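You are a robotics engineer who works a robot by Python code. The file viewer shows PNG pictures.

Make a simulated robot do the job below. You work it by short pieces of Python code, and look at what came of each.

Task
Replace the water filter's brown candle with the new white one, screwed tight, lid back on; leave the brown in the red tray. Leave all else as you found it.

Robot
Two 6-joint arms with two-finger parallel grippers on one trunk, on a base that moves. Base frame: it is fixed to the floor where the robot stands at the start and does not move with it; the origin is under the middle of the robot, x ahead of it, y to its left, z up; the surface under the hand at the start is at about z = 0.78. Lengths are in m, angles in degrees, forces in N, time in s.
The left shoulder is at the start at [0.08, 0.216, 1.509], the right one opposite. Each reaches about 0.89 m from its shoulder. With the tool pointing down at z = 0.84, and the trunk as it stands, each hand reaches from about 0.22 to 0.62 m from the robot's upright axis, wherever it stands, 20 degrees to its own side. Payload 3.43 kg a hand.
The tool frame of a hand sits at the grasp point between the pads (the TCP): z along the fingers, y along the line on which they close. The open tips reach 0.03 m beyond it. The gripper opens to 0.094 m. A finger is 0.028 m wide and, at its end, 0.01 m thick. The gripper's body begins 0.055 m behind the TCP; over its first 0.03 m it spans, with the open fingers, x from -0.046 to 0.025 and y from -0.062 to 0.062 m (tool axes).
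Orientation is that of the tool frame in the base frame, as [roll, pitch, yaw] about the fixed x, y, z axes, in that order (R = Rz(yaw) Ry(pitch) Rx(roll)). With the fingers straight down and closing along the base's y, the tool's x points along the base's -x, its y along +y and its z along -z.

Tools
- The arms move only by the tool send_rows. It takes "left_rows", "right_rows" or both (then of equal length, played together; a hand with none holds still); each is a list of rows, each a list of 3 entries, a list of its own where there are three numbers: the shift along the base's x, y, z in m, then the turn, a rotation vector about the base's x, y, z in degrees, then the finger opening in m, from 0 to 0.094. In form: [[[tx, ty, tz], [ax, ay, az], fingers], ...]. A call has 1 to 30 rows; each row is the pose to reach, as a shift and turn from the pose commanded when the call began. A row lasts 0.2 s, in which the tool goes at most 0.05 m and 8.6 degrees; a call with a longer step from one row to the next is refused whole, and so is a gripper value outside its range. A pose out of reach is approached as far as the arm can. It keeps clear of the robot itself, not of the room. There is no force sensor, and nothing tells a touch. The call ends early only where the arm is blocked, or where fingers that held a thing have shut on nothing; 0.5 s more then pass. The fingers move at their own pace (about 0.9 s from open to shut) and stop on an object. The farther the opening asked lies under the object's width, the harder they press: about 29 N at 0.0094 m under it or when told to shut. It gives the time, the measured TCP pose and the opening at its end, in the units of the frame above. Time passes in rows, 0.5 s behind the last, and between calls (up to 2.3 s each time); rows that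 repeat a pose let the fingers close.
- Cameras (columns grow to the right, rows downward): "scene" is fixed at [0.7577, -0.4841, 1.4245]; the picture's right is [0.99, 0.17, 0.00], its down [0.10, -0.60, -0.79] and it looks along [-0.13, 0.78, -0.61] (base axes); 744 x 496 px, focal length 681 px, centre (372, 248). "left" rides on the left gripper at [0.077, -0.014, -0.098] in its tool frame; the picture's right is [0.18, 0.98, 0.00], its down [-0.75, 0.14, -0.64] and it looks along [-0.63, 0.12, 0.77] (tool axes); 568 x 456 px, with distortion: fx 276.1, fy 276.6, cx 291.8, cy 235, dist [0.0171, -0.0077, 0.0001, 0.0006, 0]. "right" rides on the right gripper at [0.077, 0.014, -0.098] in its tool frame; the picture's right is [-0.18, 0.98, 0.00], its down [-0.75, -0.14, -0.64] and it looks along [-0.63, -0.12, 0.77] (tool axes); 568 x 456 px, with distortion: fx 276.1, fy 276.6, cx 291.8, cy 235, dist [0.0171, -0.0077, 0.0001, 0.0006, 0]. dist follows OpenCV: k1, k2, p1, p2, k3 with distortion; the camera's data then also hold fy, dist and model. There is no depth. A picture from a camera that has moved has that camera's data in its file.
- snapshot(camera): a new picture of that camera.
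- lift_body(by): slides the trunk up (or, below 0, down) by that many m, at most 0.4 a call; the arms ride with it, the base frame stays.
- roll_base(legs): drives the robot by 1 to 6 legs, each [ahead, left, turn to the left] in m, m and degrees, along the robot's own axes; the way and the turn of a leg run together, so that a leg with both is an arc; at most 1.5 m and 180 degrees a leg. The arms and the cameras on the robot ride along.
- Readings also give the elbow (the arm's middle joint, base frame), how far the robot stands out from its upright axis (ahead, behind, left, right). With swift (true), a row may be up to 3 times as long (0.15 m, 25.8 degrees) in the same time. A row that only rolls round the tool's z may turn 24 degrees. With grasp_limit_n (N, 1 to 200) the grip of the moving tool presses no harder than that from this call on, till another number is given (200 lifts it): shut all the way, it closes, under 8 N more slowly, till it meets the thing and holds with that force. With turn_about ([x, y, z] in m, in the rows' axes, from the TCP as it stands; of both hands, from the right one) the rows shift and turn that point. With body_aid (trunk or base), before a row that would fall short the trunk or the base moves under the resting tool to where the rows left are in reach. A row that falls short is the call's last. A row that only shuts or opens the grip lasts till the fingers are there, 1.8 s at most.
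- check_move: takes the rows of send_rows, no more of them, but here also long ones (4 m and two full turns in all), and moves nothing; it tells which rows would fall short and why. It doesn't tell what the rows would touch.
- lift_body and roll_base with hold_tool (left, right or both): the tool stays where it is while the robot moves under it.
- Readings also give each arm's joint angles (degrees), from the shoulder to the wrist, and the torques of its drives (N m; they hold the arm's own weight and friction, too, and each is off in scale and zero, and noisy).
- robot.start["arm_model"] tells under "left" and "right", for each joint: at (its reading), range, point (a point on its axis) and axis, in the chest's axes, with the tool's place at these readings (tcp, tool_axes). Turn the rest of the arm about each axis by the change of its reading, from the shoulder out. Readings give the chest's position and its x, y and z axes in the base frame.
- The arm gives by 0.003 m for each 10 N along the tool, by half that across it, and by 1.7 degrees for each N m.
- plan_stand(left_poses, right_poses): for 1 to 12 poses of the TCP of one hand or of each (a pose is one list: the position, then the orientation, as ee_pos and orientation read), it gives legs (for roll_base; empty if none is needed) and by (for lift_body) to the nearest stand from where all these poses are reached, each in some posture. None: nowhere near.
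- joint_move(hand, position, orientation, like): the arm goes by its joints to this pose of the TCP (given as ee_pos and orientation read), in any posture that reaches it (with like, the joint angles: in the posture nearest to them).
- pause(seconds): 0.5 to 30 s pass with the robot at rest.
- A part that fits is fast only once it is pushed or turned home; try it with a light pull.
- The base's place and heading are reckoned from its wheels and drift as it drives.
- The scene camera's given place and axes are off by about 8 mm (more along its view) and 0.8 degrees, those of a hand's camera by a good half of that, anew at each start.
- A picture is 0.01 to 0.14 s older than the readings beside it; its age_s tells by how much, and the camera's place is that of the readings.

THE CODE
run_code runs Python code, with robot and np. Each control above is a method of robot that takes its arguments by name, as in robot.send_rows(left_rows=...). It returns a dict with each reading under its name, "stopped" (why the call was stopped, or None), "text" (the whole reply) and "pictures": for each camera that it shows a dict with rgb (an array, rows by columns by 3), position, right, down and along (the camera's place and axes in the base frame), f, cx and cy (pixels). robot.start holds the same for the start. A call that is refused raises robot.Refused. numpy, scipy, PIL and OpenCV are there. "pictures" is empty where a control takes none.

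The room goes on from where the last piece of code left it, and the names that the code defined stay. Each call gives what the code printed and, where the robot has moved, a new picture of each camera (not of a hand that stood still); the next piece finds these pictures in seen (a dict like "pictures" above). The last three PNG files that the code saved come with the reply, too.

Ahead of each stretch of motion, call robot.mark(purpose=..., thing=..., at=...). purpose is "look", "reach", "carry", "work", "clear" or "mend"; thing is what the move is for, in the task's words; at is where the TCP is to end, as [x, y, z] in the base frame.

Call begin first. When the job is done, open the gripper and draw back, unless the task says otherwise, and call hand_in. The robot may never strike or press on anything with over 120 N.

Request:
begin()

```text
The code runs in /workdir/runs/start0.
time_s: 0.0
left_ee_pos: [0.493, 0.2626, 1.0494]
left_orientation: [-180.0, 0.0, 180.0]
left_opening: 0.0938
left_joint angles: [6.6, 11.6, 0.0, 102.1, 0.0, -113.7, -6.6]
left_joint torques: [-0.51, 12.44, -0.22, 6.41, 0.1, -0.05, 0.04]
left_elbow: [0.1904, 0.2272, 1.1606]
right_ee_pos: [0.4919, -0.131, 0.9793]
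right_orientation: [-180.0, -0.1, -179.9]
right_opening: 0.0941
right_joint angles: [-11.7, 10.3, 0.0, 90.9, 0.0, -101.2, 11.6]
right_joint torques: [-0.46, 15.38, -0.17, 6.98, 0.03, -0.03, 0.06]
right_elbow: [0.1788, -0.1956, 1.1582]
trunk travel left (down, up): [-0.84, 0.0]
robot x, y, heading: [0.0028, -0.0009, 0.1]
stands out: [0.538, 0.332, 0.325, 0.304]
chest position: [0.0006, 0.0012, 1.5078]
chest axes: [[1.0, 0.0, -0.0002], [0.0, 1.0, 0.0], [0.0002, 0.0, 1.0]]
at 0 s; pictures: scene, right, left
```

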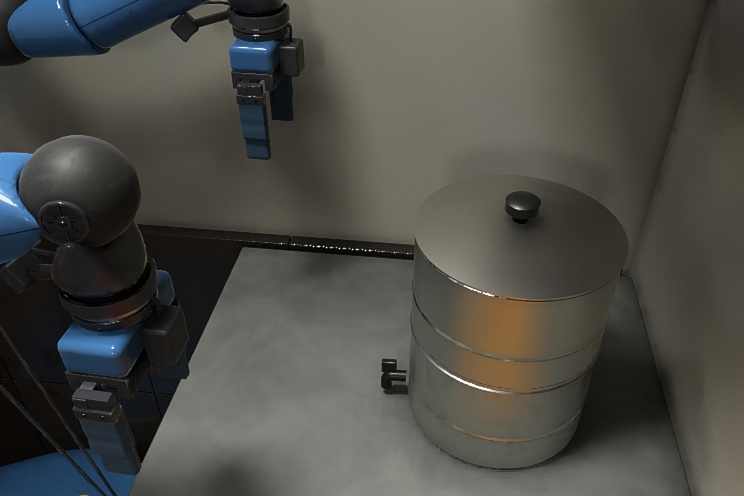

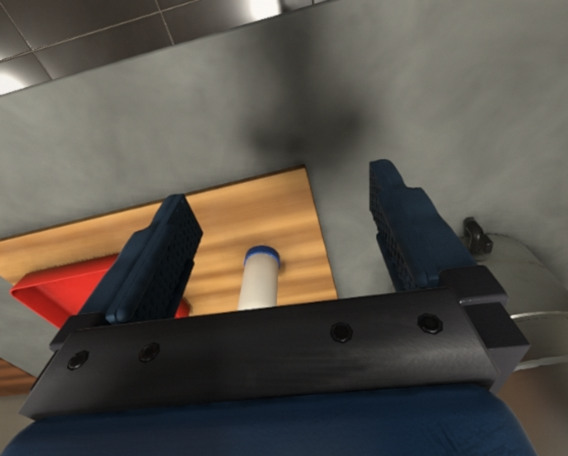

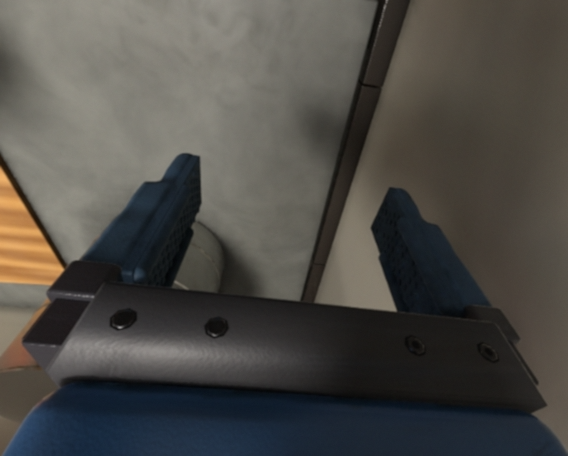

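```python
import numpy as np, cv2, json
from PIL import Image
s=robot.start
for k,v in s.items():
    if k not in('pictures','text'): print(k,v)
for c,p in s['pictures'].items():
    print(c,{k:v for k,v in p.items() if k!='rgb'})
    im=Image.fromarray(p['rgb']); im=im.resize((im.width*2,im.height*2),Image.LANCZOS); im.save(f'{c}0.png')
```

```text
stopped None
time_s 0.0
left_ee_pos [0.493, 0.2626, 1.0494]
left_orientation [-180.0, 0.0, 180.0]
left_opening 0.0938
left_joint angles [6.6, 11.6, 0.0, 102.1, 0.0, -113.7, -6.6]
left_joint torques [-0.51, 12.44, -0.22, 6.41, 0.1, -0.05, 0.04]
left_elbow [0.1904, 0.2272, 1.1606]
right_ee_pos [0.4919, -0.131, 0.9793]
right_orientation [-180.0, -0.1, -179.9]
right_opening 0.0941
right_joint angles [-11.7, 10.3, 0.0, 90.9, 0.0, -101.2, 11.6]
right_joint torques [-0.46, 15.38, -0.17, 6.98, 0.03, -0.03, 0.06]
right_elbow [0.1788, -0.1956, 1.1582]
trunk travel left (down, up) [-0.84, 0.0]
robot x, y, heading [0.0028, -0.0009, 0.1]
stands out [0.538, 0.332, 0.325, 0.304]
chest position [0.0006, 0.0012, 1.5078]
chest axes [[1.0, 0.0, -0.0002], [0.0, 1.0, 0.0], [0.0002, 0.0, 1.0]]
arm_model {'left': {'at': [6.56, 11.6, 0.0, 102.09, 0.0, -113.69, -6.56], 'range': [[-107.0, 107.0], [-66.0, 124.0], [0.0, 0.0], [2.0, 147.0], [-164.0, 164.0], [-115.0, 115.0], [-172.0, 172.0]], 'point': [[0.0797, 0.2156, 0.1021], [0.0797, 0.2156, 0.0002], [0.1014, 0.2181, -0.1063], [0.1882, 0.2281, -0.3473], [0.2954, 0.2404, -0.3404], [0.4918, 0.263, -0.2536], [0.4918, 0.263, -0.3236]], 'axis': [[-0.0002, 0.0, 1.0], [0.1142, -0.9935, 0.0], [0.0, 0.0, 0.0], [0.1142, -0.9935, 0.0], [-0.9096, -0.1046, -0.402], [0.1143, -0.9934, 0.0], [-0.0002, -0.0001, 1.0]], 'slides': [False, False, False, False, False, False, False], 'tcp': [0.4918, 0.263, -0.4586], 'tool_axes':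 [[-1.0, 0.0, -0.0002], [0.0, 1.0, 0.0001], [0.0002, 0.0001, -1.0]]}, 'right': {'at': [-11.65, 10.3, 0.0, 90.92, 0.0, -101.22, 11.65], 'range': [[-107.0, 107.0], [-66.0, 124.0], [0.0, 0.0], [2.0, 147.0], [-164.0, 164.0], [-115.0, 115.0], [-172.0, 172.0]], 'point': [[0.0797, -0.2157, 0.1021], [0.0797, -0.2157, 0.0002], [0.0987, -0.2117, -0.1068], [0.1789, -0.1952, -0.3497], [0.2836, -0.1736, -0.3662], [0.491, -0.1308, -0.3242], [0.491, -0.1308, -0.3942]], 'axis': [[0.0002, 0.0, -1.0], [0.202, -0.9794, 0.0], [0.0, 0.0, 0.0], [0.202, -0.9794, 0.0], [0.9606, 0.1981, 0.1948], [0.202, -0.9794, 0.0], [0.0002, 0.0, -1.0]], 'slides': [False, False, False, False, False, False, False], 'tcp': [0.4911, -0.1308, -0.5292], 'tool_axes': [[-1.0, -0.0001, -0.0002], [-0.0001, 1.0, 0.0], [0.0002, 0.0, -1.0]]}}
scene {'position': array([ 0.7577, -0.4841,  1.4245]), 'right': array([0.986, 0.167, 0.   ]), 'down': array([ 0.1019, -0.6016, -0.7923]), 'along': array([-0.1323,  0.7812, -0.6102]), 'f': 681.4, 'cx': 372.0, 'cy': 248.0, 'age_s': 0.025}
right {'position': array([ 0.4156, -0.1175,  1.0768]), 'right': array([1.842e-01, 9.829e-01, 9.000e-04]), 'down': array([ 0.7539, -0.1419,  0.6415]), 'along': array([ 0.6307, -0.1175, -0.7671]), 'f': 276.1, 'cx': 291.8, 'cy': 235.0, 'fy': 276.6, 'dist': array([ 0.0171, -0.0077,  0.0001,  0.0006,  0.    ]), 'model': 'radial', 'age_s': 0.024}
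left {'position': array([0.4159, 0.25  , 1.1465]), 'right': array([-0.1843,  0.9829, -0.0011]), 'down': array([0.7525, 0.1419, 0.643 ]), 'along': array([ 0.6322,  0.1176, -0.7658]), 'f': 276.1, 'cx': 291.8, 'cy': 235.0, 'fy': 276.6, 'dist': array([ 0.0171, -0.0077,  0.0001,  0.0006,  0.    ]), 'model': 'radial', 'age_s': 0.053}
at 0 s; pictures: scene0.png, right0.png, left0.png
```

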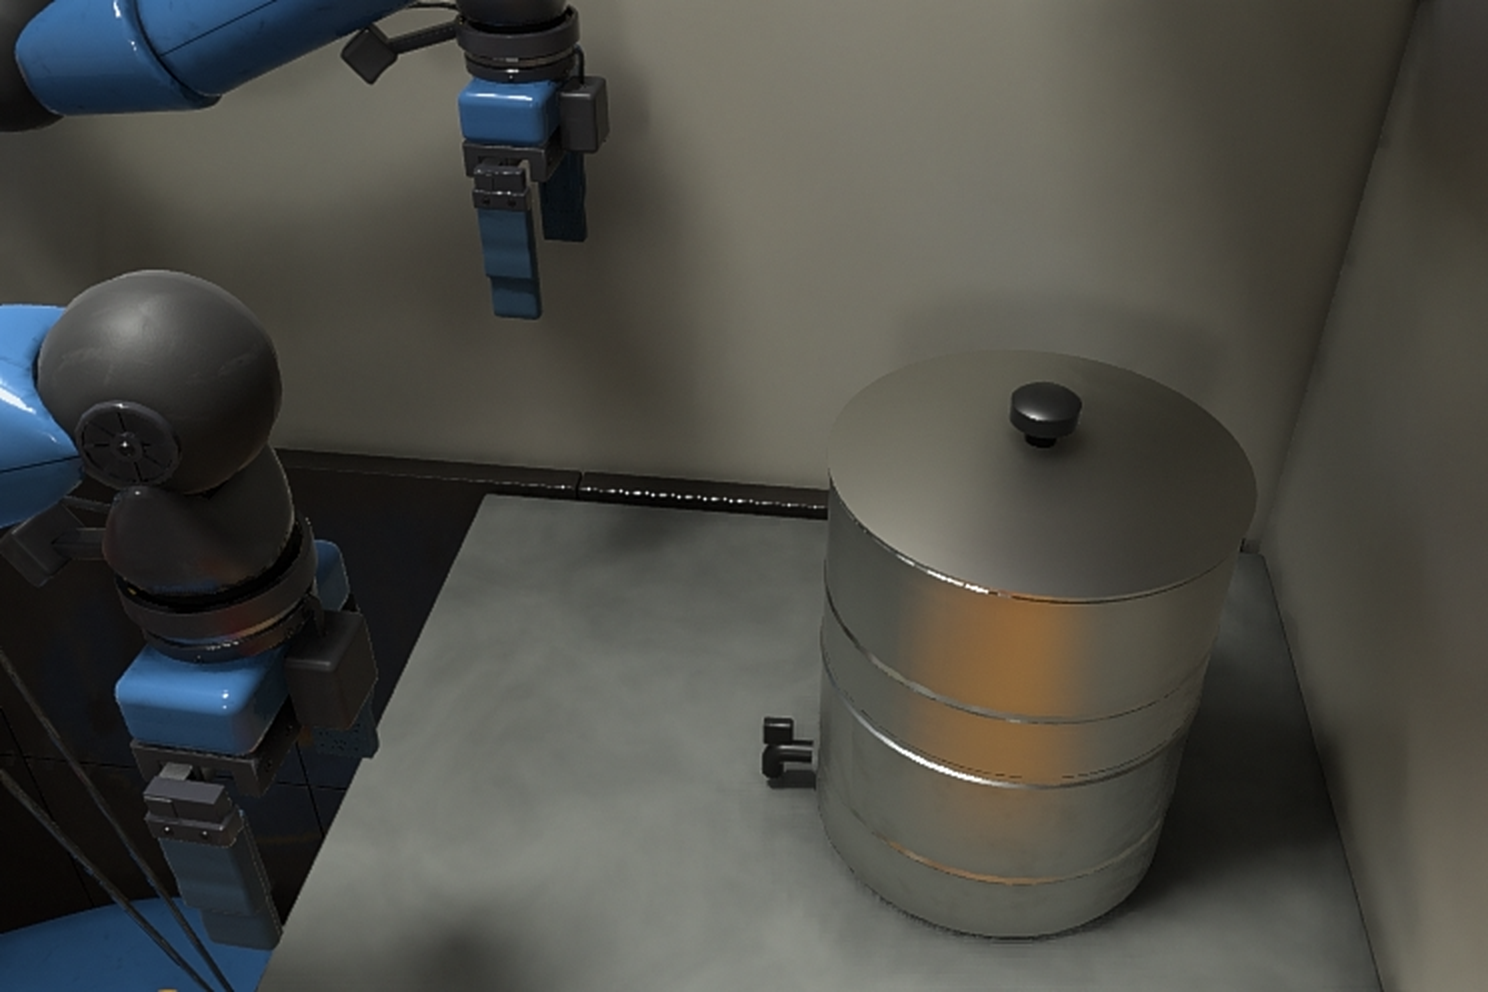

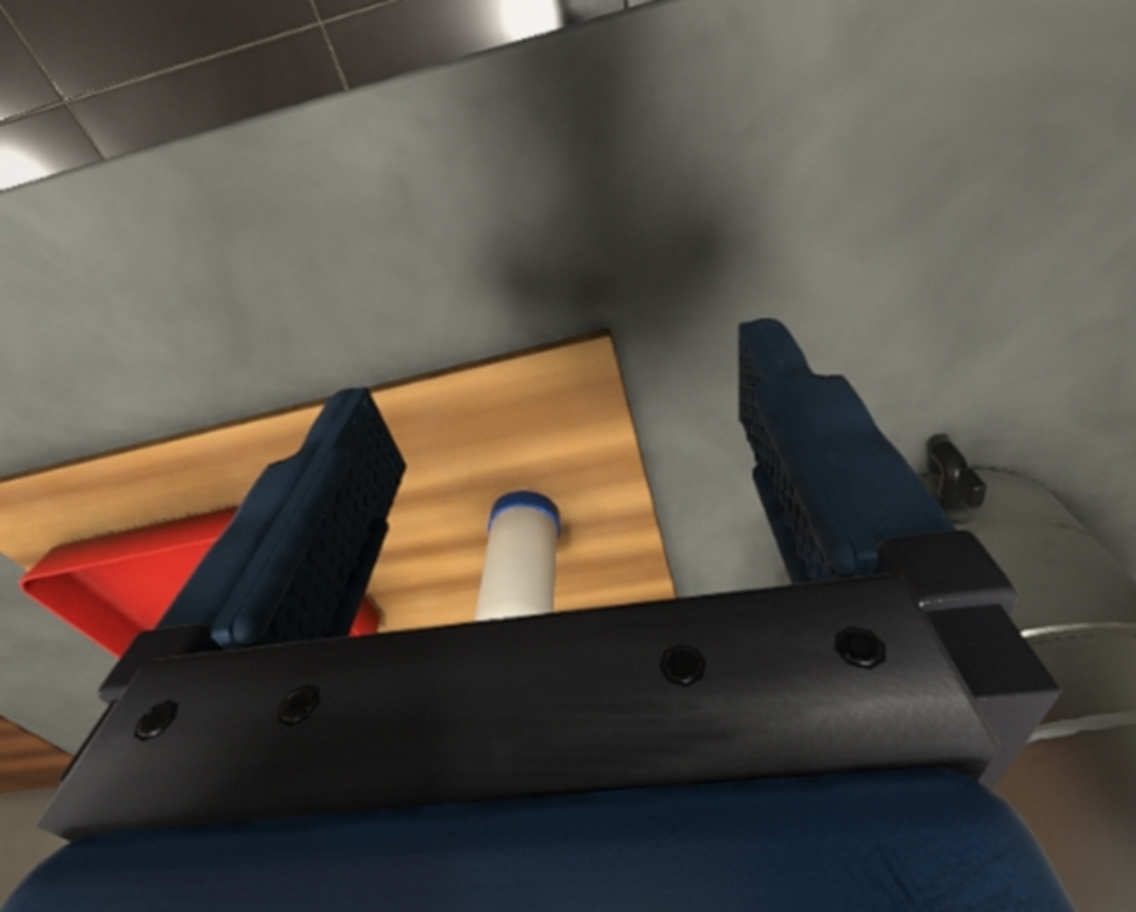

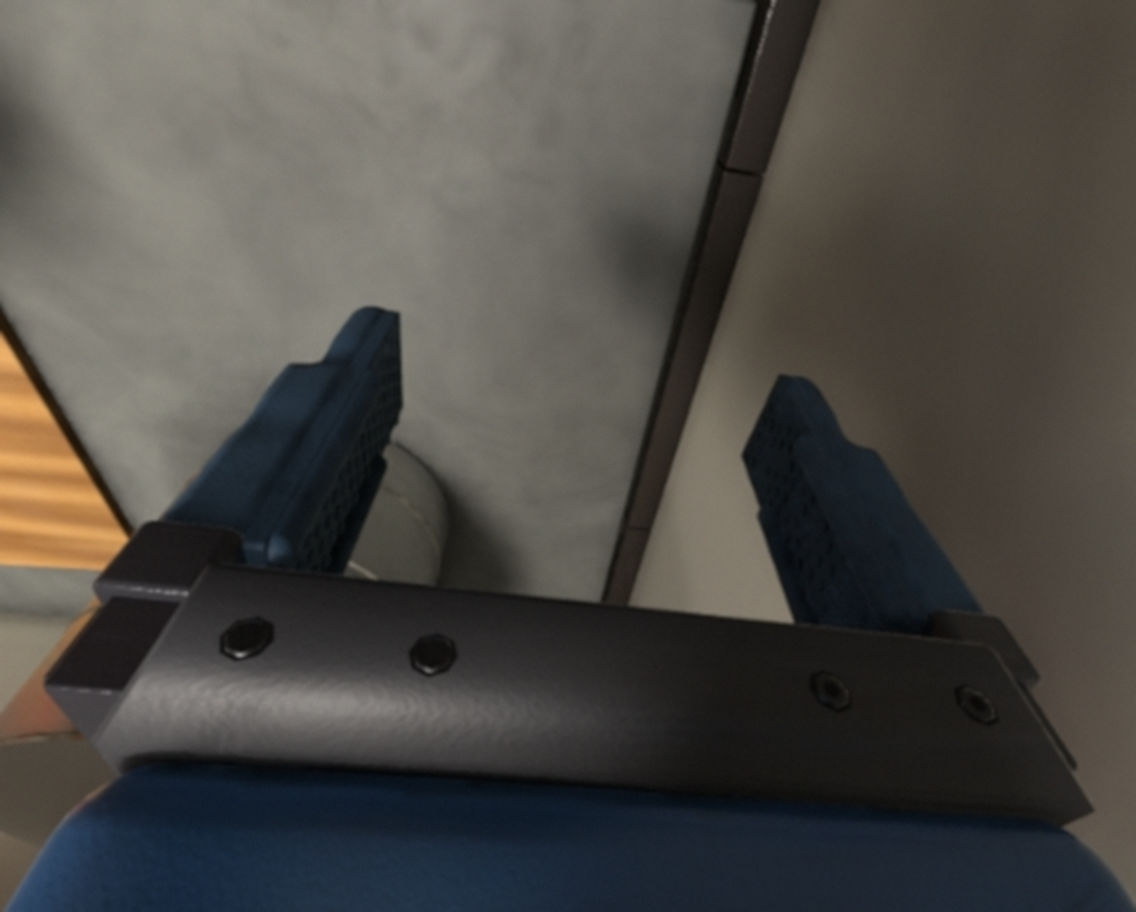

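```python
from scipy.spatial.transform import Rotation as Rot
from scipy.optimize import least_squares
np.set_printoptions(precision=4,suppress=True)
def ray(p,u,v):
    fx=p['f']; fy=p.get('fy',fx)
    if 'dist' in p:
        K=np.array([[fx,0,p['cx']],[0,fy,p['cy']],[0,0,1]])
        x,y=cv2.undistortPoints(np.array([[[u,v]]],float),K,np.array(p['dist'],float))[0,0]
    else: x,y=(u-p['cx'])/fx,(v-p['cy'])/fy
    d=np.array(p['along'])+x*np.array(p['right'])+y*np.array(p['down'])
    return np.array(p['position']),d/np.linalg.norm(d)
def onz(p,u,v,z):
    o,d=ray(p,u,v); return o+d*(z-o[2])/d[2]
def proj(p,X):
    X=np.atleast_2d(X)-np.array(p['position'])
    c=np.stack([X@np.array(p['right']),X@np.array(p['down']),X@np.array(p['along'])],1)
    x=c[:,0]/c[:,2]; y=c[:,1]/c[:,2]
    if 'dist' in p:
        k1,k2,p1,p2,k3=p['dist']; r2=x*x+y*y; f=1+k1*r2+k2*r2*r2+k3*r2**3
        x,y=x*f+2*p1*x*y+p2*(r2+2*x*x), y*f+p1*(r2+2*y*y)+2*p2*x*y
    return np.stack([p['cx']+p['f']*x,p['cy']+p.get('fy',p['f'])*y],1)
def tri(obs):
    A=np.zeros((3,3));b=np.zeros(3)
    for p,u,v in obs:
        o,d=ray(p,u,v);M=np.eye(3)-np.outer(d,d);A+=M;b+=M@o
    X=np.linalg.solve(A,b)
    return X,[np.linalg.norm(np.cross(X-ray(p,u,v)[0],ray(p,u,v)[1])) for p,u,v in obs]
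def crop(p,box,k,name,gain=1.0):
    a=np.clip(p['rgb'].astype(float)*gain,0,255).astype(np.uint8)
    im=Image.fromarray(a).crop(box); im=im.resize((im.width*k,im.height*k),Image.BICUBIC); im.save(name)
S0=s['pictures']['scene'];R0=s['pictures']['right'];L0=s['pictures']['left']
print('counter', onz(S0,243,248,.78),onz(S0,131,495,.78),onz(S0,631,277,.78),onz(S0,690,495,.78))
print('counter R',onz(R0,0,96,.78),onz(R0,340,0,.78))
print('counter L',onz(L0,378,0,.78),onz(L0,302,300,.78))
print('board',onz(R0,305,166,.79),onz(R0,0,241,.79),onz(R0,337,298,.79),onz(R0,0,277,.79),onz(L0,0,165,.79),onz(L0,60,272,.79),onz(L0,0,283,.79),onz(L0,50,285,.79))
print('candle',onz(R0,262,246,.83),onz(R0,244,262,.815),onz(R0,279,262,.815),onz(R0,238,308,.815),onz(R0,276,305,.815))
print('tray',onz(R0,12,291,.82),onz(R0,28,273,.79),onz(R0,118,254,.79),onz(R0,188,305,.82),onz(R0,60,328,.82))
print('tap',tri([(S0,389,364),(R0,484,243)]))
base=[(410,405),(422,432),(450,455),(480,466),(510,469),(540,463),(565,447),(578,425)]
P=np.array([onz(S0,u,v,.78) for u,v in base]);print(P)
def fitc(P):
    r=least_squares(lambda q:np.hypot(P[:,0]-q[0],P[:,1]-q[1])-q[2],[P[:,0].mean(),P[:,1].mean(),.1]);return r.x,r.fun
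print(fitc(P))
lid=[(414,228),(425,201),(460,181),(510,175),(560,184),(600,206),(622,230),(628,250),(615,276),(580,295),(540,300),(500,296),(460,284),(430,263)]
for z in (1.0,1.03,1.05,1.07,1.09,1.11):
    print(z,fitc(np.array([onz(S0,u,v,z) for u,v in lid]))[0], onz(S0,523,200,z+.03))
crop(S0,(470,160,580,250),10,'a.png',1.5)
crop(S0,(360,160,660,490),4,'b.png',1.5)
```

```text
counter [0.4208 0.3076 0.78  ] [ 0.4388 -0.1221  0.78  ] [1.0047 0.3357 0.78  ] [ 1.0197 -0.0237  0.78  ]
counter R [ 0.4323 -0.4117  0.78  ] [ 0.4218 -0.0785  0.78  ]
counter L [0.3995 0.3346 0.78  ] [0.894  0.3615 0.78  ]
board [ 0.5553 -0.1284  0.79  ] [ 0.5881 -0.5553  0.79  ] [ 0.7999 -0.1125  0.79  ] [ 0.6509 -0.6171  0.79  ] [ 0.6609 -0.1153  0.79  ] [ 0.8806 -0.1084  0.79  ] [ 0.9364 -0.2345  0.79  ] [ 0.9249 -0.1406  0.79  ]
candle [ 0.6288 -0.1938  0.83  ] [ 0.6654 -0.2295  0.815 ] [ 0.6741 -0.1832  0.815 ] [ 0.7628 -0.269   0.815 ] [ 0.7664 -0.2082  0.815 ]
tray [ 0.6553 -0.5732  0.82  ] [ 0.651  -0.5679  0.79  ] [ 0.6402 -0.412   0.79  ] [ 0.7344 -0.3388  0.82  ] [ 0.7534 -0.5737  0.82  ]
tap (array([0.6842, 0.0737, 0.818 ]), [np.float64(0.001363524089649308), np.float64(0.0013635240896493015)])
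[[ 0.7139  0.0459  0.78  ]
 [ 0.7323  0.0094  0.78  ]
 [ 0.7664 -0.0163  0.78  ]
 [ 0.7999 -0.025   0.78  ]
 [ 0.8323 -0.0234  0.78  ]
 [ 0.8648 -0.0102  0.78  ]
 [ 0.893   0.0158  0.78  ]
 [ 0.9095  0.0494  0.78  ]]
(array([0.8107, 0.0762, 0.1021]), array([-0.0007,  0.0009,  0.0004, -0.0004, -0.0002, -0.0002, -0.    ,
        0.0003]))
1.0 [0.8126 0.1154 0.1106] [0.8139 0.1283 1.03  ]
1.03 [0.8087 0.0731 0.1028] [0.8097 0.0817 1.06  ]
1.05 [0.8061 0.0448 0.0975] [0.8068 0.0507 1.08  ]
1.07 [0.8035 0.0166 0.0923] [0.804  0.0196 1.1   ]
1.09 [ 0.801  -0.0117  0.0871] [ 0.8011 -0.0114  1.12  ]
1.11 [ 0.7984 -0.0399  0.0819] [ 0.7983 -0.0425  1.14  ]
at 0 s; pictures: a.png, b.png
```

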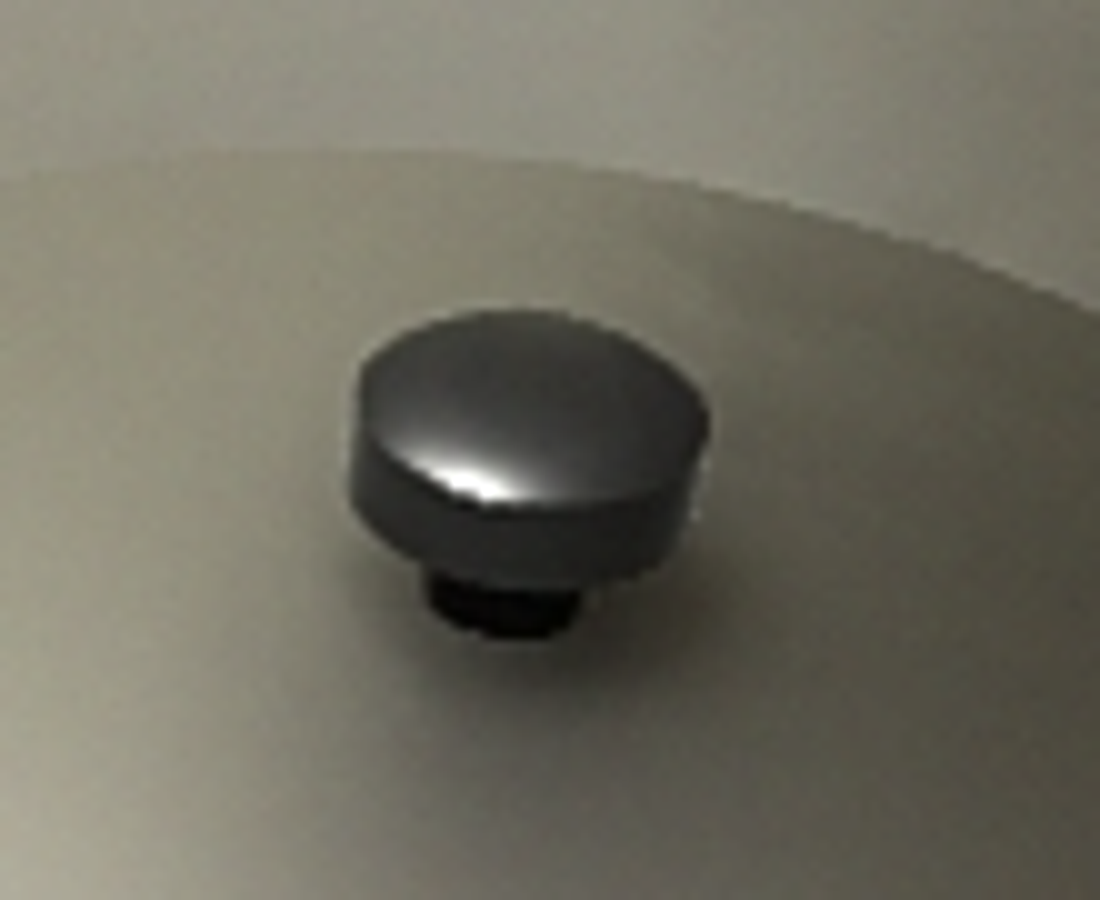

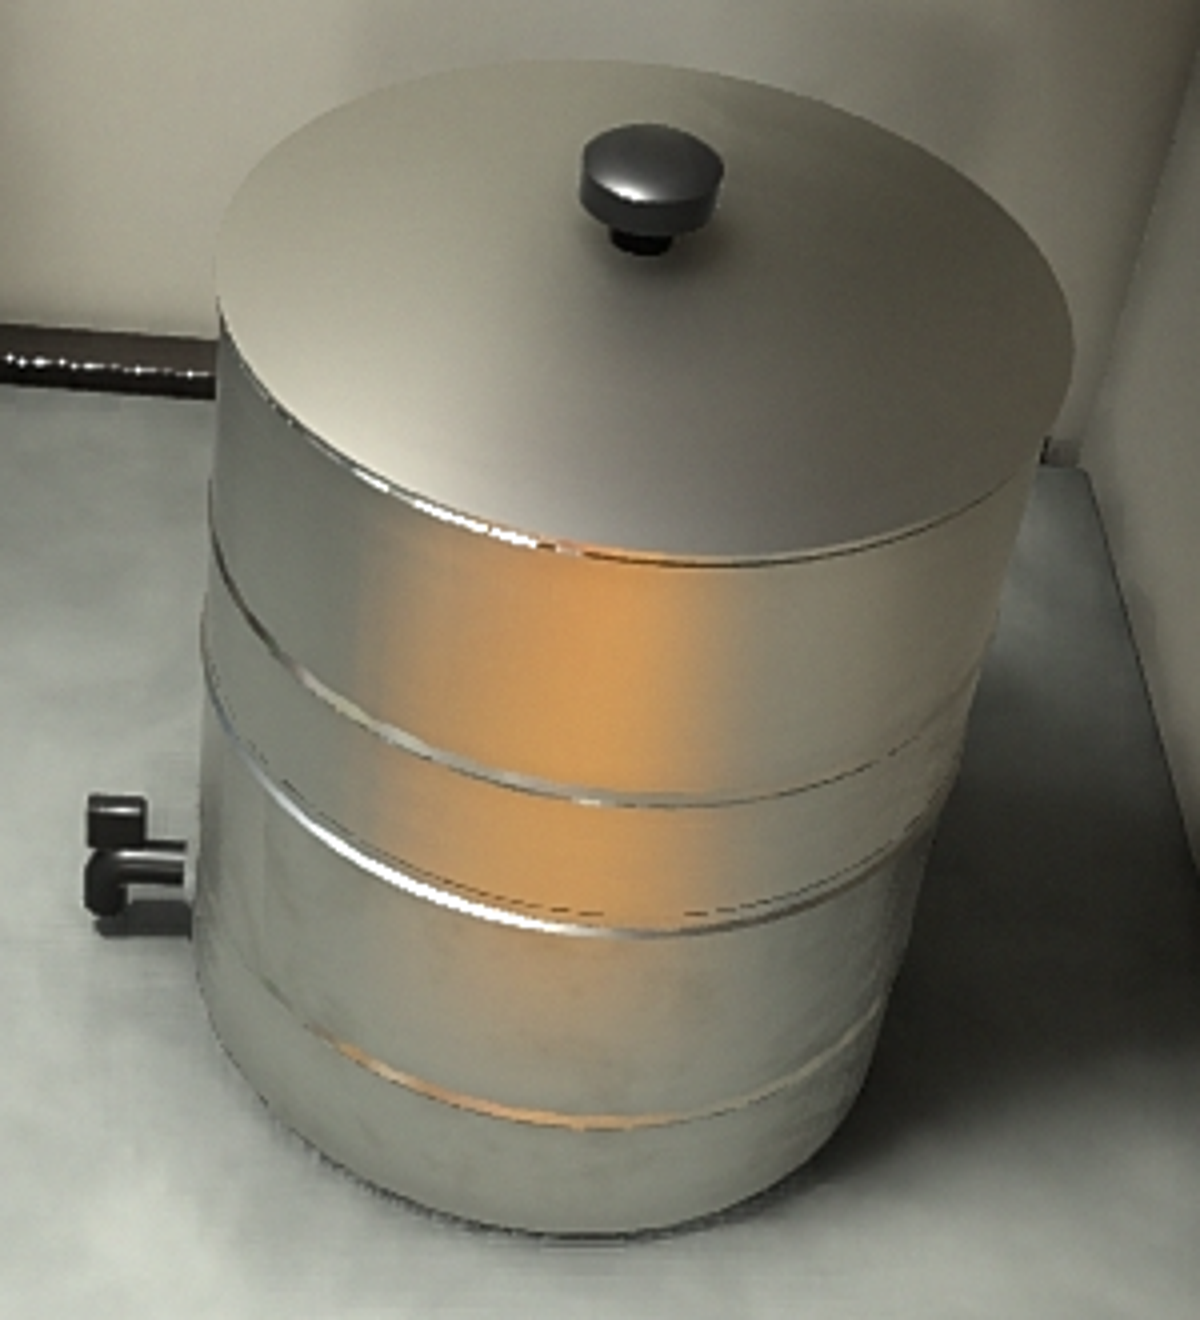

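```python
crop(S0,(0,330,240,496),5,'a.png',2.5)
for z in (0.15,0.2,0.25,0.3,0.35,0.4):
    print(z,[onz(S0,u,v,z)[:2] for u,v in [(0,466),(40,456),(80,450),(135,478),(128,495)]])
print('floor R',onz(R0,0,0,0),onz(R0,160,0,0),onz(R0,292,0,0))
D=[-180,0,180]
def tryit(f,**k):
    try:
        r=f(**k); return r.get('text',r) if isinstance(r,dict) else r
    except Exception as e: return repr(e)
print(tryit(robot.plan_stand,left_poses=[[0.81,0.075,1.06]+D,[0.81,0.075,1.12]+D]))
print(tryit(robot.plan_stand,left_poses=[[0.81,0.075,1.06]+D,[0.81,0.075,1.12]+D],right_poses=[[0.81,0.075,0.99]+D,[0.81,0.075,1.16]+D,[0.70,-0.45,0.87]+D,[0.68,-0.21,0.87]+D]))
print(onz(R0,262,262,.79),onz(R0,244,262,.80),onz(R0,279,262,.80))
print([m for m in dir(robot) if not m.startswith('_')])
```

```text
0.15 [array([-0.1838,  0.2501]), array([-0.1123,  0.288 ]), array([-0.0335,  0.3172]), array([0.1175, 0.2711]), array([0.1208, 0.2307])]
0.2 [array([-0.1468,  0.2213]), array([-0.0781,  0.2577]), array([-0.0025,  0.2857]), array([0.1426, 0.2415]), array([0.1458, 0.2027])]
0.25 [array([-0.1099,  0.1925]), array([-0.044 ,  0.2274]), array([0.0286, 0.2543]), array([0.1677, 0.2119]), array([0.1708, 0.1746])]
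0.3 [array([-0.073 ,  0.1637]), array([-0.0099,  0.1971]), array([0.0596, 0.2229]), array([0.1928, 0.1822]), array([0.1958, 0.1466])]
0.35 [array([-0.036 ,  0.1349]), array([0.0243, 0.1669]), array([0.0907, 0.1914]), array([0.218 , 0.1526]), array([0.2208, 0.1186])]
0.4 [array([0.0009, 0.1061]), array([0.0584, 0.1366]), array([0.1217, 0.16  ]), array([0.2431, 0.123 ]), array([0.2458, 0.0905])]
floor R [ 0.2502 -0.966   0.    ] [ 0.3401 -0.4993  0.    ] [ 0.4118 -0.1155  0.    ]
legs: [[0.075, -0.075, 0.0], [0.0, 0.0, -30.0]]
by: 0.0
legs: None
by: None
[ 0.6942 -0.2141  0.79  ] [ 0.6797 -0.2359  0.8   ] [ 0.6889 -0.187   0.8   ]
['Refused', 'start']
at 0 s; pictures: scene, a.png
```

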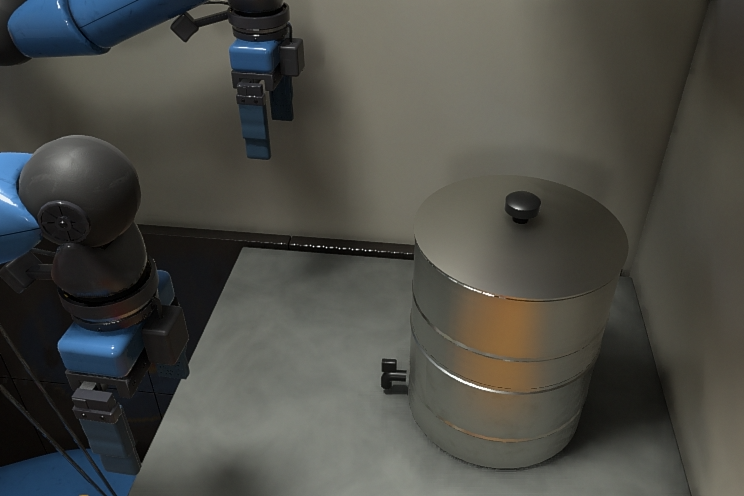

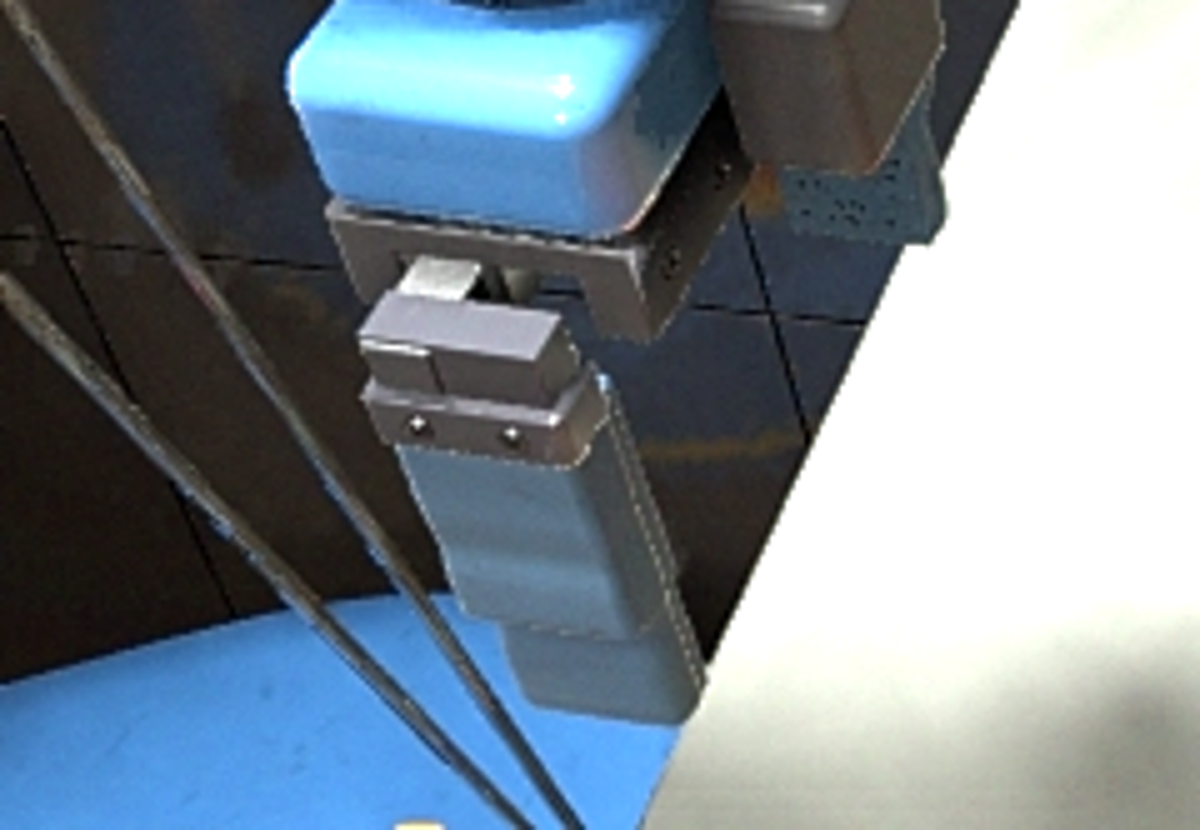

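```python
AM=s['arm_model']
def fk(hand,q,chest,Rc=np.eye(3),pts=False):
    m=AM[hand];T=np.eye(4);P=[]
    for i in range(7):
        a=np.array(m['axis'][i],float);p=np.array(m['point'][i])
        P.append(chest+Rc@(T[:3,:3]@p+T[:3,3]))
        if np.linalg.norm(a)<.5: continue
        R=Rot.from_rotvec(a/np.linalg.norm(a)*np.radians(q[i]-m['at'][i])).as_matrix()
        Ti=np.eye(4);Ti[:3,:3]=R;Ti[:3,3]=p-R@p;T=T@Ti
    pos=chest+Rc@(T[:3,:3]@np.array(m['tcp'])+T[:3,3]);R=Rc@T[:3,:3]@np.array(m['tool_axes']).T
    return (pos,R,P) if pts else (pos,R)
def ik(hand,pos,R,chest,Rc=np.eye(3),q0=None):
    m=AM[hand];idx=[0,1,3,4,5,6]
    lo=np.array(m['range'])[idx,0];hi=np.array(m['range'])[idx,1]
    q0=np.array(m['at'] if q0 is None else q0,float)
    def full(x):
        q=np.zeros(7);q[idx]=x;return q
    def f(x):
        p,Rr=fk(hand,full(x),chest,Rc)
        return np.r_[(p-pos)*1000,np.degrees(Rot.from_matrix(Rr@R.T).as_rotvec())*3]
    r=least_squares(f,np.clip(q0[idx],lo+.01,hi-.01),bounds=(lo,hi))
    return full(r.x),np.linalg.norm(r.fun)
RD=np.diag([-1.,1,-1])
def Rz(a): return Rot.from_euler('z',a,degrees=True).as_matrix()
def Ry(a): return Rot.from_euler('y',a,degrees=True).as_matrix()
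def Rx(a): return Rot.from_euler('x',a,degrees=True).as_matrix()
m=AM['left'];P=np.array(m['point']);print(np.linalg.norm(P[3]-P[1]),np.linalg.norm(P[5]-P[3]))
for x in (0.78,0.82,0.86,0.90,0.94,0.98):
    print(x,tryit(robot.plan_stand,left_poses=[[x,0.15,1.2]+D],right_poses=[[x,-0.28,1.2]+D]).replace('\n',' '))
print(tryit(robot.plan_stand,right_poses=[[0.81,0.075,0.99]+D,[0.81,0.075,1.16]+D]))
print(tryit(robot.plan_stand,left_poses=[[0.81,0.075,0.99]+D,[0.81,0.075,1.16]+D]))
print(tryit(robot.plan_stand,right_poses=[[0.70,-0.45,0.87]+D,[0.68,-0.21,0.87]+D]))
print(tryit(robot.plan_stand,right_poses=[[0.81,0.075,0.99]+D,[0.81,0.075,1.16]+D,[0.70,-0.45,0.87]+D,[0.68,-0.21,0.87]+D]))
print(tryit(robot.plan_stand,left_poses=[[0.81,0.075,1.06]+D],right_poses=[[0.81,0.075,0.99]+D]))
```

```text
0.3642591797058792 0.3196414553839974
0.78 legs: [[0.075, -0.075, 0.0]] by: 0.0
0.82 legs: None by: None
0.86 legs: None by: None
0.9 legs: None by: None
0.94 legs: None by: None
0.98 legs: None by: None
legs: None
by: None
legs: None
by: None
legs: [[0.075, -0.15, 0.0], [0.0, 0.0, 15.0]]
by: -0.2
legs: None
by: None
legs: None
by: None
at 0 s; pictures: scene
```

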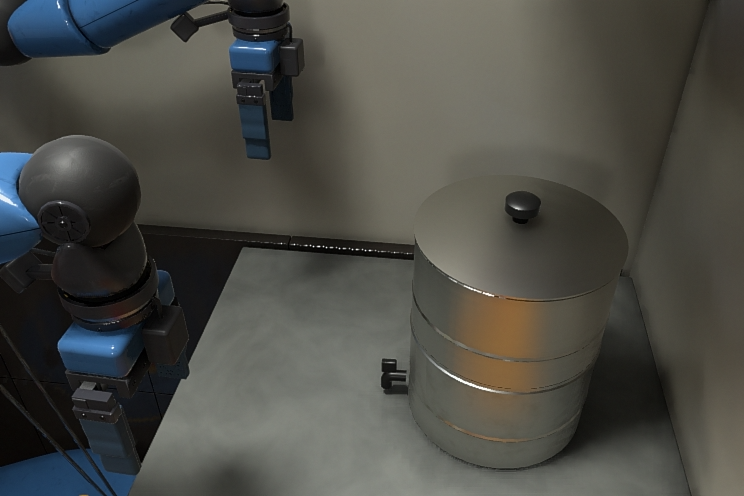

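```python
import time
def eul(R): return list(Rot.from_matrix(R).as_euler('xyz',degrees=True))
def q_stand(x,y,th,reach=0.65):
    out={}
    for hand,sg in (('left',1),('right',-1)):
        sh=np.array([x,y,0])+Rz(th)@np.array([0.08,sg*0.216,0])
        ps=[]
        for a in ((0,-30) if hand=='left' else (-30,0,30)):
            p=sh+Rz(a)@np.array([reach,0,0]);p[2]=1.30
            ps.append([float(v) for v in p]+D)
        out[hand+'_poses']=ps
    return tryit(robot.plan_stand,**out).replace('\n',' ')
t=time.time()
print(tryit(robot.plan_stand,left_poses=[[0.81,0.075,1.06]+D,[0.81,0.075,1.23]+D]))
print(tryit(robot.plan_stand,right_poses=[[0.81,0.075,1.07]+D,[0.81,0.075,1.2]+D]))
for st in [(0,0,0),(0.075,0,0),(0.075,-0.075,0),(0.075,-0.075,15),(0.075,-0.075,30),(0.075,-0.15,45),(0.15,-0.075,0),(0.15,-0.15,0),(0.15,-0.3,0),(0.15,-0.075,15),(0.15,-0.075,-15)]:
    print(st,q_stand(*st),round(time.time()-t,1))
```

```text
legs: None
by: None
legs: None
by: None
(0, 0, 0) legs: None by: None 0.6
(0.075, 0, 0) legs: None by: None 0.8
(0.075, -0.075, 0) legs: None by: None 1.0
(0.075, -0.075, 15) legs: None by: None 1.1
(0.075, -0.075, 30) legs: None by: None 1.3
(0.075, -0.15, 45) legs: None by: None 1.5
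(0.15, -0.075, 0) legs: None by: None 1.6
(0.15, -0.15, 0) legs: None by: None 1.8
(0.15, -0.3, 0) legs: None by: None 1.9
(0.15, -0.075, 15) legs: None by: None 2.1
(0.15, -0.075, -15) legs: None by: None 2.3
at 0 s; pictures: scene
```

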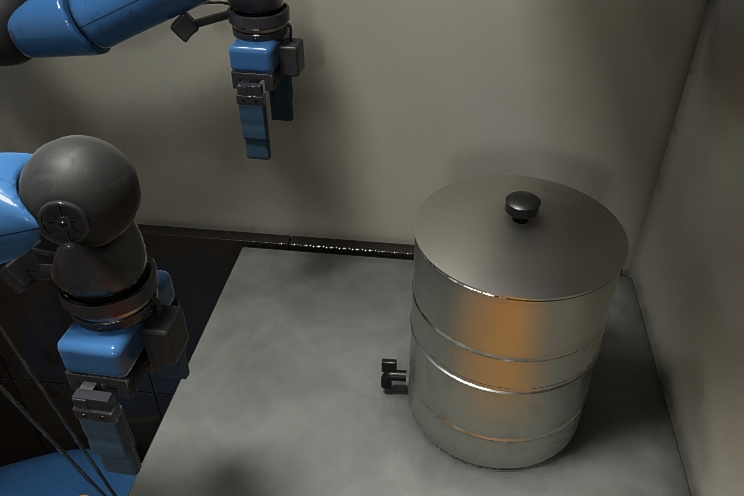

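```python
def q_stand(x,y,th,reach=0.62,z=1.17,hands=('left','right')):
    out={}
    for hand,sg in (('left',1),('right',-1)):
        if hand not in hands: continue
        sh=np.array([x,y,0])+Rz(th)@np.array([0.08,sg*0.216,0])
        p=sh+np.array([reach,0,0]);p[2]=z
        out[hand+'_poses']=[[float(v) for v in p]+D]
    return tryit(robot.plan_stand,**out).replace('\n',' ')
for st in [(0,0,0),(0.075,0,0),(0.075,-0.075,0),(0.075,-0.075,15),(0.075,-0.075,30),(0.075,-0.15,45),(0.075,-0.075,-15),(0.075,-0.075,-30),(0.075,-0.075,-45),(0.15,-0.075,0),(0.15,-0.15,0),(0.15,-0.3,0),(0.15,-0.075,15),(0.15,-0.075,-15),(0.15,-0.075,-30),(0.15,-0.075,30)]:
    print(st,q_stand(*st))
for x in np.arange(0.70,0.95,0.02):
    print(round(x,2),tryit(robot.plan_stand,right_poses=[[float(x),-0.29,1.1]+D]).replace('\n',' '),'|',tryit(robot.plan_stand,right_poses=[[float(x),0.075,1.1]+D]).replace('\n',' '))
print(tryit(robot.check_move,left_rows=[[[0.1,-0.1,0.06],[0,0,0],0.094],[[0.317,-0.188,0.06],[0,0,0],0.094]]))
print(tryit(robot.check_move,right_rows=[[[0.1,0.1,0.13],[0,0,0],0.094],[[0.318,0.206,0.13],[0,0,0],0.094]]))
```

```text
(0, 0, 0) legs: [[0.075, -0.225, 0.0]] by: 0.0
(0.075, 0, 0) legs: [[0.075, 0.0, 0.0]] by: 0.0
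(0.075, -0.075, 0) legs: [[0.075, -0.075, 0.0]] by: 0.0
(0.075, -0.075, 15) legs: [[0.075, -0.075, 0.0], [0.0, 0.0, 15.0]] by: 0.0
(0.075, -0.075, 30) legs: [[0.075, -0.075, 0.0], [0.0, 0.0, 30.0]] by: 0.0
(0.075, -0.15, 45) legs: None by: None
(0.075, -0.075, -15) legs: [[0.075, -0.075, 0.0], [0.0, 0.0, -15.0]] by: 0.0
(0.075, -0.075, -30) legs: [[0.075, -0.075, 0.0], [0.0, 0.0, -30.0]] by: 0.0
(0.075, -0.075, -45) legs: None by: None
(0.15, -0.075, 0) legs: None by: None
(0.15, -0.15, 0) legs: None by: None
(0.15, -0.3, 0) legs: None by: None
(0.15, -0.075, 15) legs: None by: None
(0.15, -0.075, -15) legs: None by: None
(0.15, -0.075, -30) legs: None by: None
(0.15, -0.075, 30) legs: None by: None
0.7 legs: [[0.075, 0.0, 0.0], [0.0, 0.0, 15.0]] by: 0.0 | legs: [[0.0, -0.075, 0.0], [0.0, 0.0, 60.0]] by: 0.0
0.72 legs: [[0.075, -0.075, 0.0], [0.0, 0.0, 15.0]] by: 0.0 | legs: [[0.0, 0.0, 60.0]] by: 0.0
0.74 legs: [[0.075, -0.075, 0.0], [0.0, 0.0, 15.0]] by: 0.0 | legs: [[0.0, 0.0, 60.0]] by: 0.0
0.76 legs: [[0.075, -0.075, 0.0], [0.0, 0.0, 30.0]] by: 0.0 | legs: [[0.0, 0.0, 60.0]] by: 0.0
0.78 legs: [[0.075, -0.075, 0.0], [0.0, 0.0, 30.0]] by: 0.0 | legs: [[0.075, -0.075, 0.0], [0.0, 0.0, 60.0]] by: 0.0
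0.8 legs: [[0.075, -0.15, 0.0], [0.0, 0.0, 60.0]] by: 0.0 | legs: [[0.075, 0.0, 0.0], [0.0, 0.0, 60.0]] by: 0.0
0.82 legs: [[0.075, -0.225, 0.0], [0.0, 0.0, 60.0]] by: 0.0 | legs: [[0.075, 0.0, 0.0], [0.0, 0.0, 60.0]] by: 0.0
0.84 legs: [[0.075, -0.225, 0.0], [0.0, 0.0, 60.0]] by: 0.0 | legs: [[0.075, 0.0, 0.0], [0.0, 0.0, 60.0]] by: 0.0
0.86 legs: [[0.075, -0.075, 0.0], [0.0, 0.0, 30.0]] by: -0.1 | legs: [[0.075, 0.0, 0.0], [0.0, 0.0, 60.0]] by: 0.0
0.88 legs: [[0.075, -0.075, 0.0], [0.0, 0.0, 60.0]] by: -0.1 | legs: [[0.075, 0.0, 0.0], [0.0, 0.0, 60.0]] by: 0.0
0.9 legs: [[0.075, -0.15, 0.0], [0.0, 0.0, 60.0]] by: -0.1 | legs: [[0.075, 0.0, 0.0], [0.0, 0.0, 60.0]] by: -0.1
0.92 legs: [[0.075, -0.15, 0.0], [0.0, 0.0, 60.0]] by: -0.1 | legs: [[0.075, 0.0, 0.0], [0.0, 0.0, 60.0]] by: -0.1
0.94 legs: None by: None | legs: None by: None
left hand would fall short: row 2 (row 2: the arm is stretched; short by 0.088 m and 0.0 degrees; no clear posture reaches the last pose from here; it does with the base 0.2 m ahead and 0.0 to the left; with body_aid the robot looks for a place from which the rows are in reach)
right hand would fall short: row 2 (row 2: the arm is stretched; short by 0.129 m and 0.0 degrees; no clear posture reaches the last pose from here; it does with the base 0.2 m ahead and 0.0 to the left; with body_aid the robot looks for a place from which the rows are in reach)
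at 0 s; pictures: scene
```

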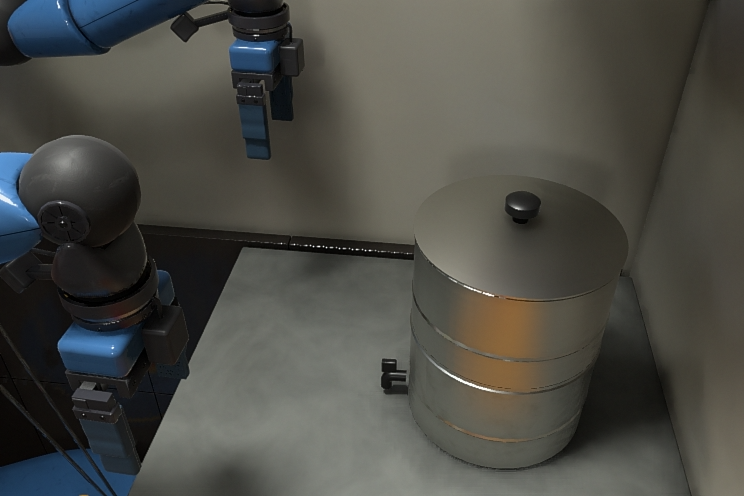

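```python
print(q_stand(0.075,0,30),q_stand(0.075,0,15))
robot.mark(purpose="reach",thing="water filter's lid",at=[0.493,0.263,1.049])
r=robot.roll_base(legs=[[0.074,-0.038,25.0]],hold_tool="both")
print(r['text']); last=r
```

```text
legs: [[0.075, -0.075, 0.0], [0.0, 0.0, 30.0]] by: 0.0 legs: [[0.075, 0.0, 0.0], [0.0, 0.0, 15.0]] by: 0.0
time_s: 4.2
left_ee_pos: [0.4945, 0.2588, 1.0485]
left_orientation: [179.9, -0.3, 179.5]
left_opening: 0.0938
left_joint angles: [-17.9, 14.7, 0.0, 97.7, -0.2, -112.7, -7.3]
left_joint torques: [-0.35, 13.51, -0.28, 6.52, 0.04, 0.01, 0.07]
left_elbow: [0.1913, 0.223, 1.1687]
right_ee_pos: [0.4905, -0.1337, 0.9789]
right_orientation: [-180.0, 0.0, 179.8]
right_opening: 0.0941
right_joint angles: [13.2, -16.2, 0.0, 118.9, 0.0, -102.6, 11.7]
right_joint torques: [-0.57, 4.04, -0.14, 6.8, 0.01, -0.05, 0.05]
right_elbow: [0.1804, -0.1978, 1.1493]
trunk travel left (down, up): [-0.84, 0.0]
robot x, y, heading: [0.0761, -0.0176, 24.8]
stands out: [0.543, 0.399, 0.35, 0.353]
chest position: [0.0787, -0.0206, 1.5094]
chest axes: [[0.9089, 0.4171, 0.0001], [-0.4171, 0.9089, 0.0], [-0.0001, -0.0001, 1.0]]
at 4 s; pictures: scene
```

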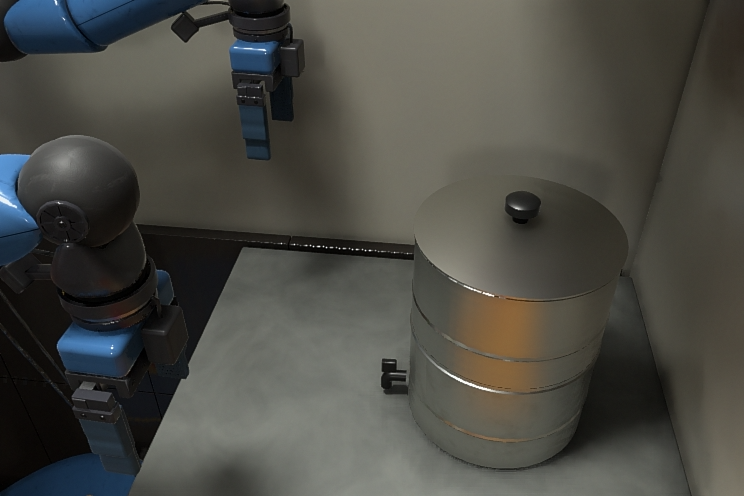

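```python
from scipy.spatial.transform import Slerp
def meas(r,h): return np.array(r[h+'_ee_pos'],float),Rot.from_euler('xyz',r[h+'_orientation'],degrees=True).as_matrix()
CMD={h:list(meas(last,h))+[0.094] for h in('left','right')}
def path(h,wps,vmax=0.04,wmax=8.0,n=None,smooth=0.03,ease=True):
    """wps: list of (pos,R,opening); returns absolute poses along a rounded path"""
    pts=[CMD[h]]
    for w in wps:
        pts.append([pts[-1][0] if w[0] is None else np.array(w[0],float),pts[-1][1] if w[1] is None else w[1],pts[-1][2] if w[2] is None else w[2]])
    L=[max(np.linalg.norm(b[0]-a[0])/vmax,np.degrees(Rot.from_matrix(b[1]@a[1].T).magnitude())/wmax,1e-3) for a,b in zip(pts,pts[1:])]
    c=np.r_[0,np.cumsum(L)];T=c[-1]
    if n is None: n=max(2,int(np.ceil(T+(1.4 if ease else 0))))
    w=np.ones(n)
    if ease and n>=4: w[0]=w[-1]=0.45;w[1]=w[-2]=0.85
    u=np.cumsum(w)/w.sum()*T
    sl=Slerp(c,Rot.from_matrix([p[1] for p in pts]));PP=np.array([p[0] for p in pts])
    f=lambda t:np.array([np.interp(t,c,PP[:,i]) for i in range(3)])
    out=[]
    for t in u:
        t=min(t,T);d=min(smooth/vmax,t,T-t)
        p=np.mean([f(t+k*d) for k in np.linspace(-1,1,9)],0)
        out.append((p,sl(t).as_matrix(),float(np.interp(t,c,[p[2] for p in pts]))))
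    return out
def torows(h,poses):
    p0,R0_,_=CMD[h]
    return [[[float(v) for v in p-p0],[float(v) for v in np.degrees(Rot.from_matrix(R@R0_.T).as_rotvec())],float(np.clip(g,0,0.094))] for p,R,g in poses]
def show(r,hs=('left','right')):
    print('t',r['time_s'],'stopped',r['stopped'],'chest',r['chest position'])
    for h in hs: print(h,r[h+'_ee_pos'],r[h+'_orientation'],r[h+'_opening'],'\n   q',r[h+'_joint angles'],'tq',r[h+'_joint torques'],'\n   cmd',CMD[h][0],np.round(eul(CMD[h][1]),1))
def chk(**k): print(robot.check_move(**{h+'_rows':torows(h,p) for h,p in k.items()})['text'])
def go(left=None,right=None,**kw):
    global last
    k={h:p for h,p in(('left',left),('right',right)) if p is not None}
    r=robot.send_rows(**{h+'_rows':torows(h,p) for h,p in k.items()},**kw)
    for h,p in k.items(): CMD[h]=list(p[-1])
    last=r;show(r,k.keys())
    if r['stopped']: print(r['text'])
    return r
RL=Rz(-10)@Ry(-50)@RD
pl=path('left',[([0.722,0.09,1.122],RL,0.07)])
chk(left=pl+[(np.array([0.80,0.075,1.065]),RL,0.07)])
robot.mark(purpose="reach",thing="lid",at=[0.722,0.09,1.122])
r=go(left=pl); print(r['text'])
```

```text
every row is in reach
t 6.5 stopped None chest [0.0789, -0.0204, 1.5094]
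left [0.7218, 0.0894, 1.1225] [179.8, 49.8, 169.8] 0.0701 
   q [-34.9, 27.1, 0.0, 79.1, -0.3, -56.3, 0.2] tq [0.05, 17.36, -0.34, 7.79, 0.19, 1.01, -0.01] 
   cmd [0.722 0.09  1.122] [180.  50. 170.]
time_s: 6.5
left_ee_pos: [0.7218, 0.0894, 1.1225]
left_orientation: [179.8, 49.8, 169.8]
left_opening: 0.0701
left_joint angles: [-34.9, 27.1, 0.0, 79.1, -0.3, -56.3, 0.2]
left_joint torques: [0.05, 17.36, -0.34, 7.79, 0.19, 1.01, -0.01]
left_elbow: [0.2551, 0.1725, 1.2036]
right_ee_pos: [0.4906, -0.1336, 0.9788]
right_orientation: [-179.9, 0.0, 179.8]
right_opening: 0.0941
right_joint angles: [13.1, -16.2, 0.0, 118.9, 0.0, -102.6, 11.7]
right_joint torques: [-0.34, 4.52, -0.14, 7.14, 0.04, -0.04, 0.07]
right_elbow: [0.1804, -0.1978, 1.1493]
left joints allow a turn about the tool's z of: [170.0, -170.0]
trunk travel left (down, up): [-0.84, 0.0]
robot x, y, heading: [0.076, -0.0176, 24.7]
stands out: [0.682, 0.399, 0.35, 0.353]
chest position: [0.0789, -0.0204, 1.5094]
chest axes: [[0.9089, 0.417, -0.0002], [-0.417, 0.9089, 0.0], [0.0001, 0.0001, 1.0]]
at 6 s; pictures: scene, left
```

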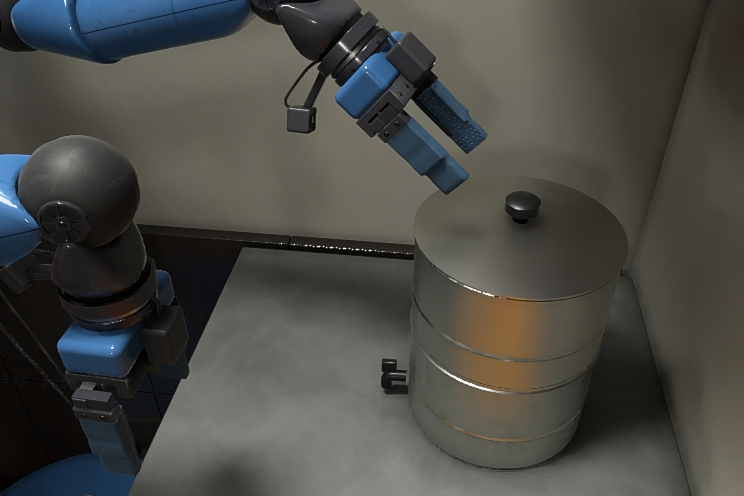

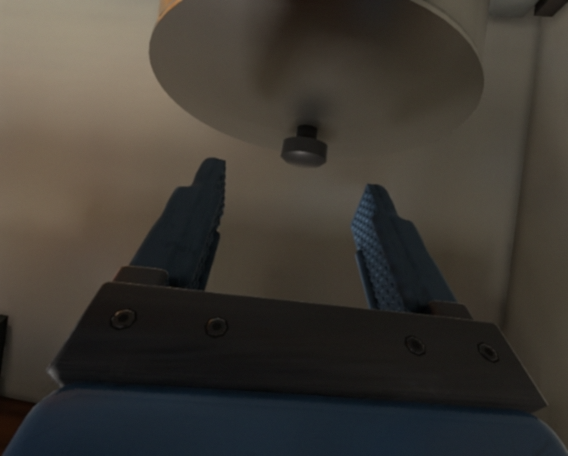

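```python
from PIL import ImageDraw
S1=seen['scene'];L1=seen['left']
def tips(pos,R,g):
    return np.array([pos+R@np.array([x,sy*(g/2+t),0.03]) for sy in(-1,1) for t in (0,0.01) for x in(-.014,.014)])
def over(p,box,k,name,pts=(),lines=(),gain=1.0):
    a=np.clip(p['rgb'].astype(float)*gain,0,255).astype(np.uint8)
    im=Image.fromarray(a).crop(box); im=im.resize((im.width*k,im.height*k),Image.BICUBIC);d=ImageDraw.Draw(im)
    T=lambda X:[((u-box[0]+.5)*k,(v-box[1]+.5)*k) for u,v in proj(p,X)]
    if len(pts):
        for u,v in T(np.array(pts)): d.ellipse([u-2,v-2,u+2,v+2],fill=(255,0,0))
    for i,l in enumerate(lines): d.line(T(l),fill=[(0,255,0),(255,0,255),(0,255,255),(255,255,0)][i%4],width=1)
    im.save(name)
def circ(c,r,n=72,R=np.eye(3)):
    a=np.linspace(0,2*np.pi,n+1);return np.array(c)+(R@np.stack([r*np.cos(a),r*np.sin(a),0*a])).T
print('knob top',tri([(S1,523,200.5),(L1,304,158.5)]))
p_,R_=meas(last,'left')
over(S1,(400,90,560,240),7,'a.png',tips(p_,R_,0.07),gain=1.5)
over(L1,(130,0,510,250),3,'b.png',tips(p_,R_,0.07),gain=1.8)
crop(L1,(270,110,340,180),14,'c.png',2.5)
```

```text
knob top (array([0.8109, 0.0852, 1.0616]), [np.float64(0.003870795442160892), np.float64(0.0038707954421611595)])
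at 6 s; pictures: a.png, b.png, c.png
```

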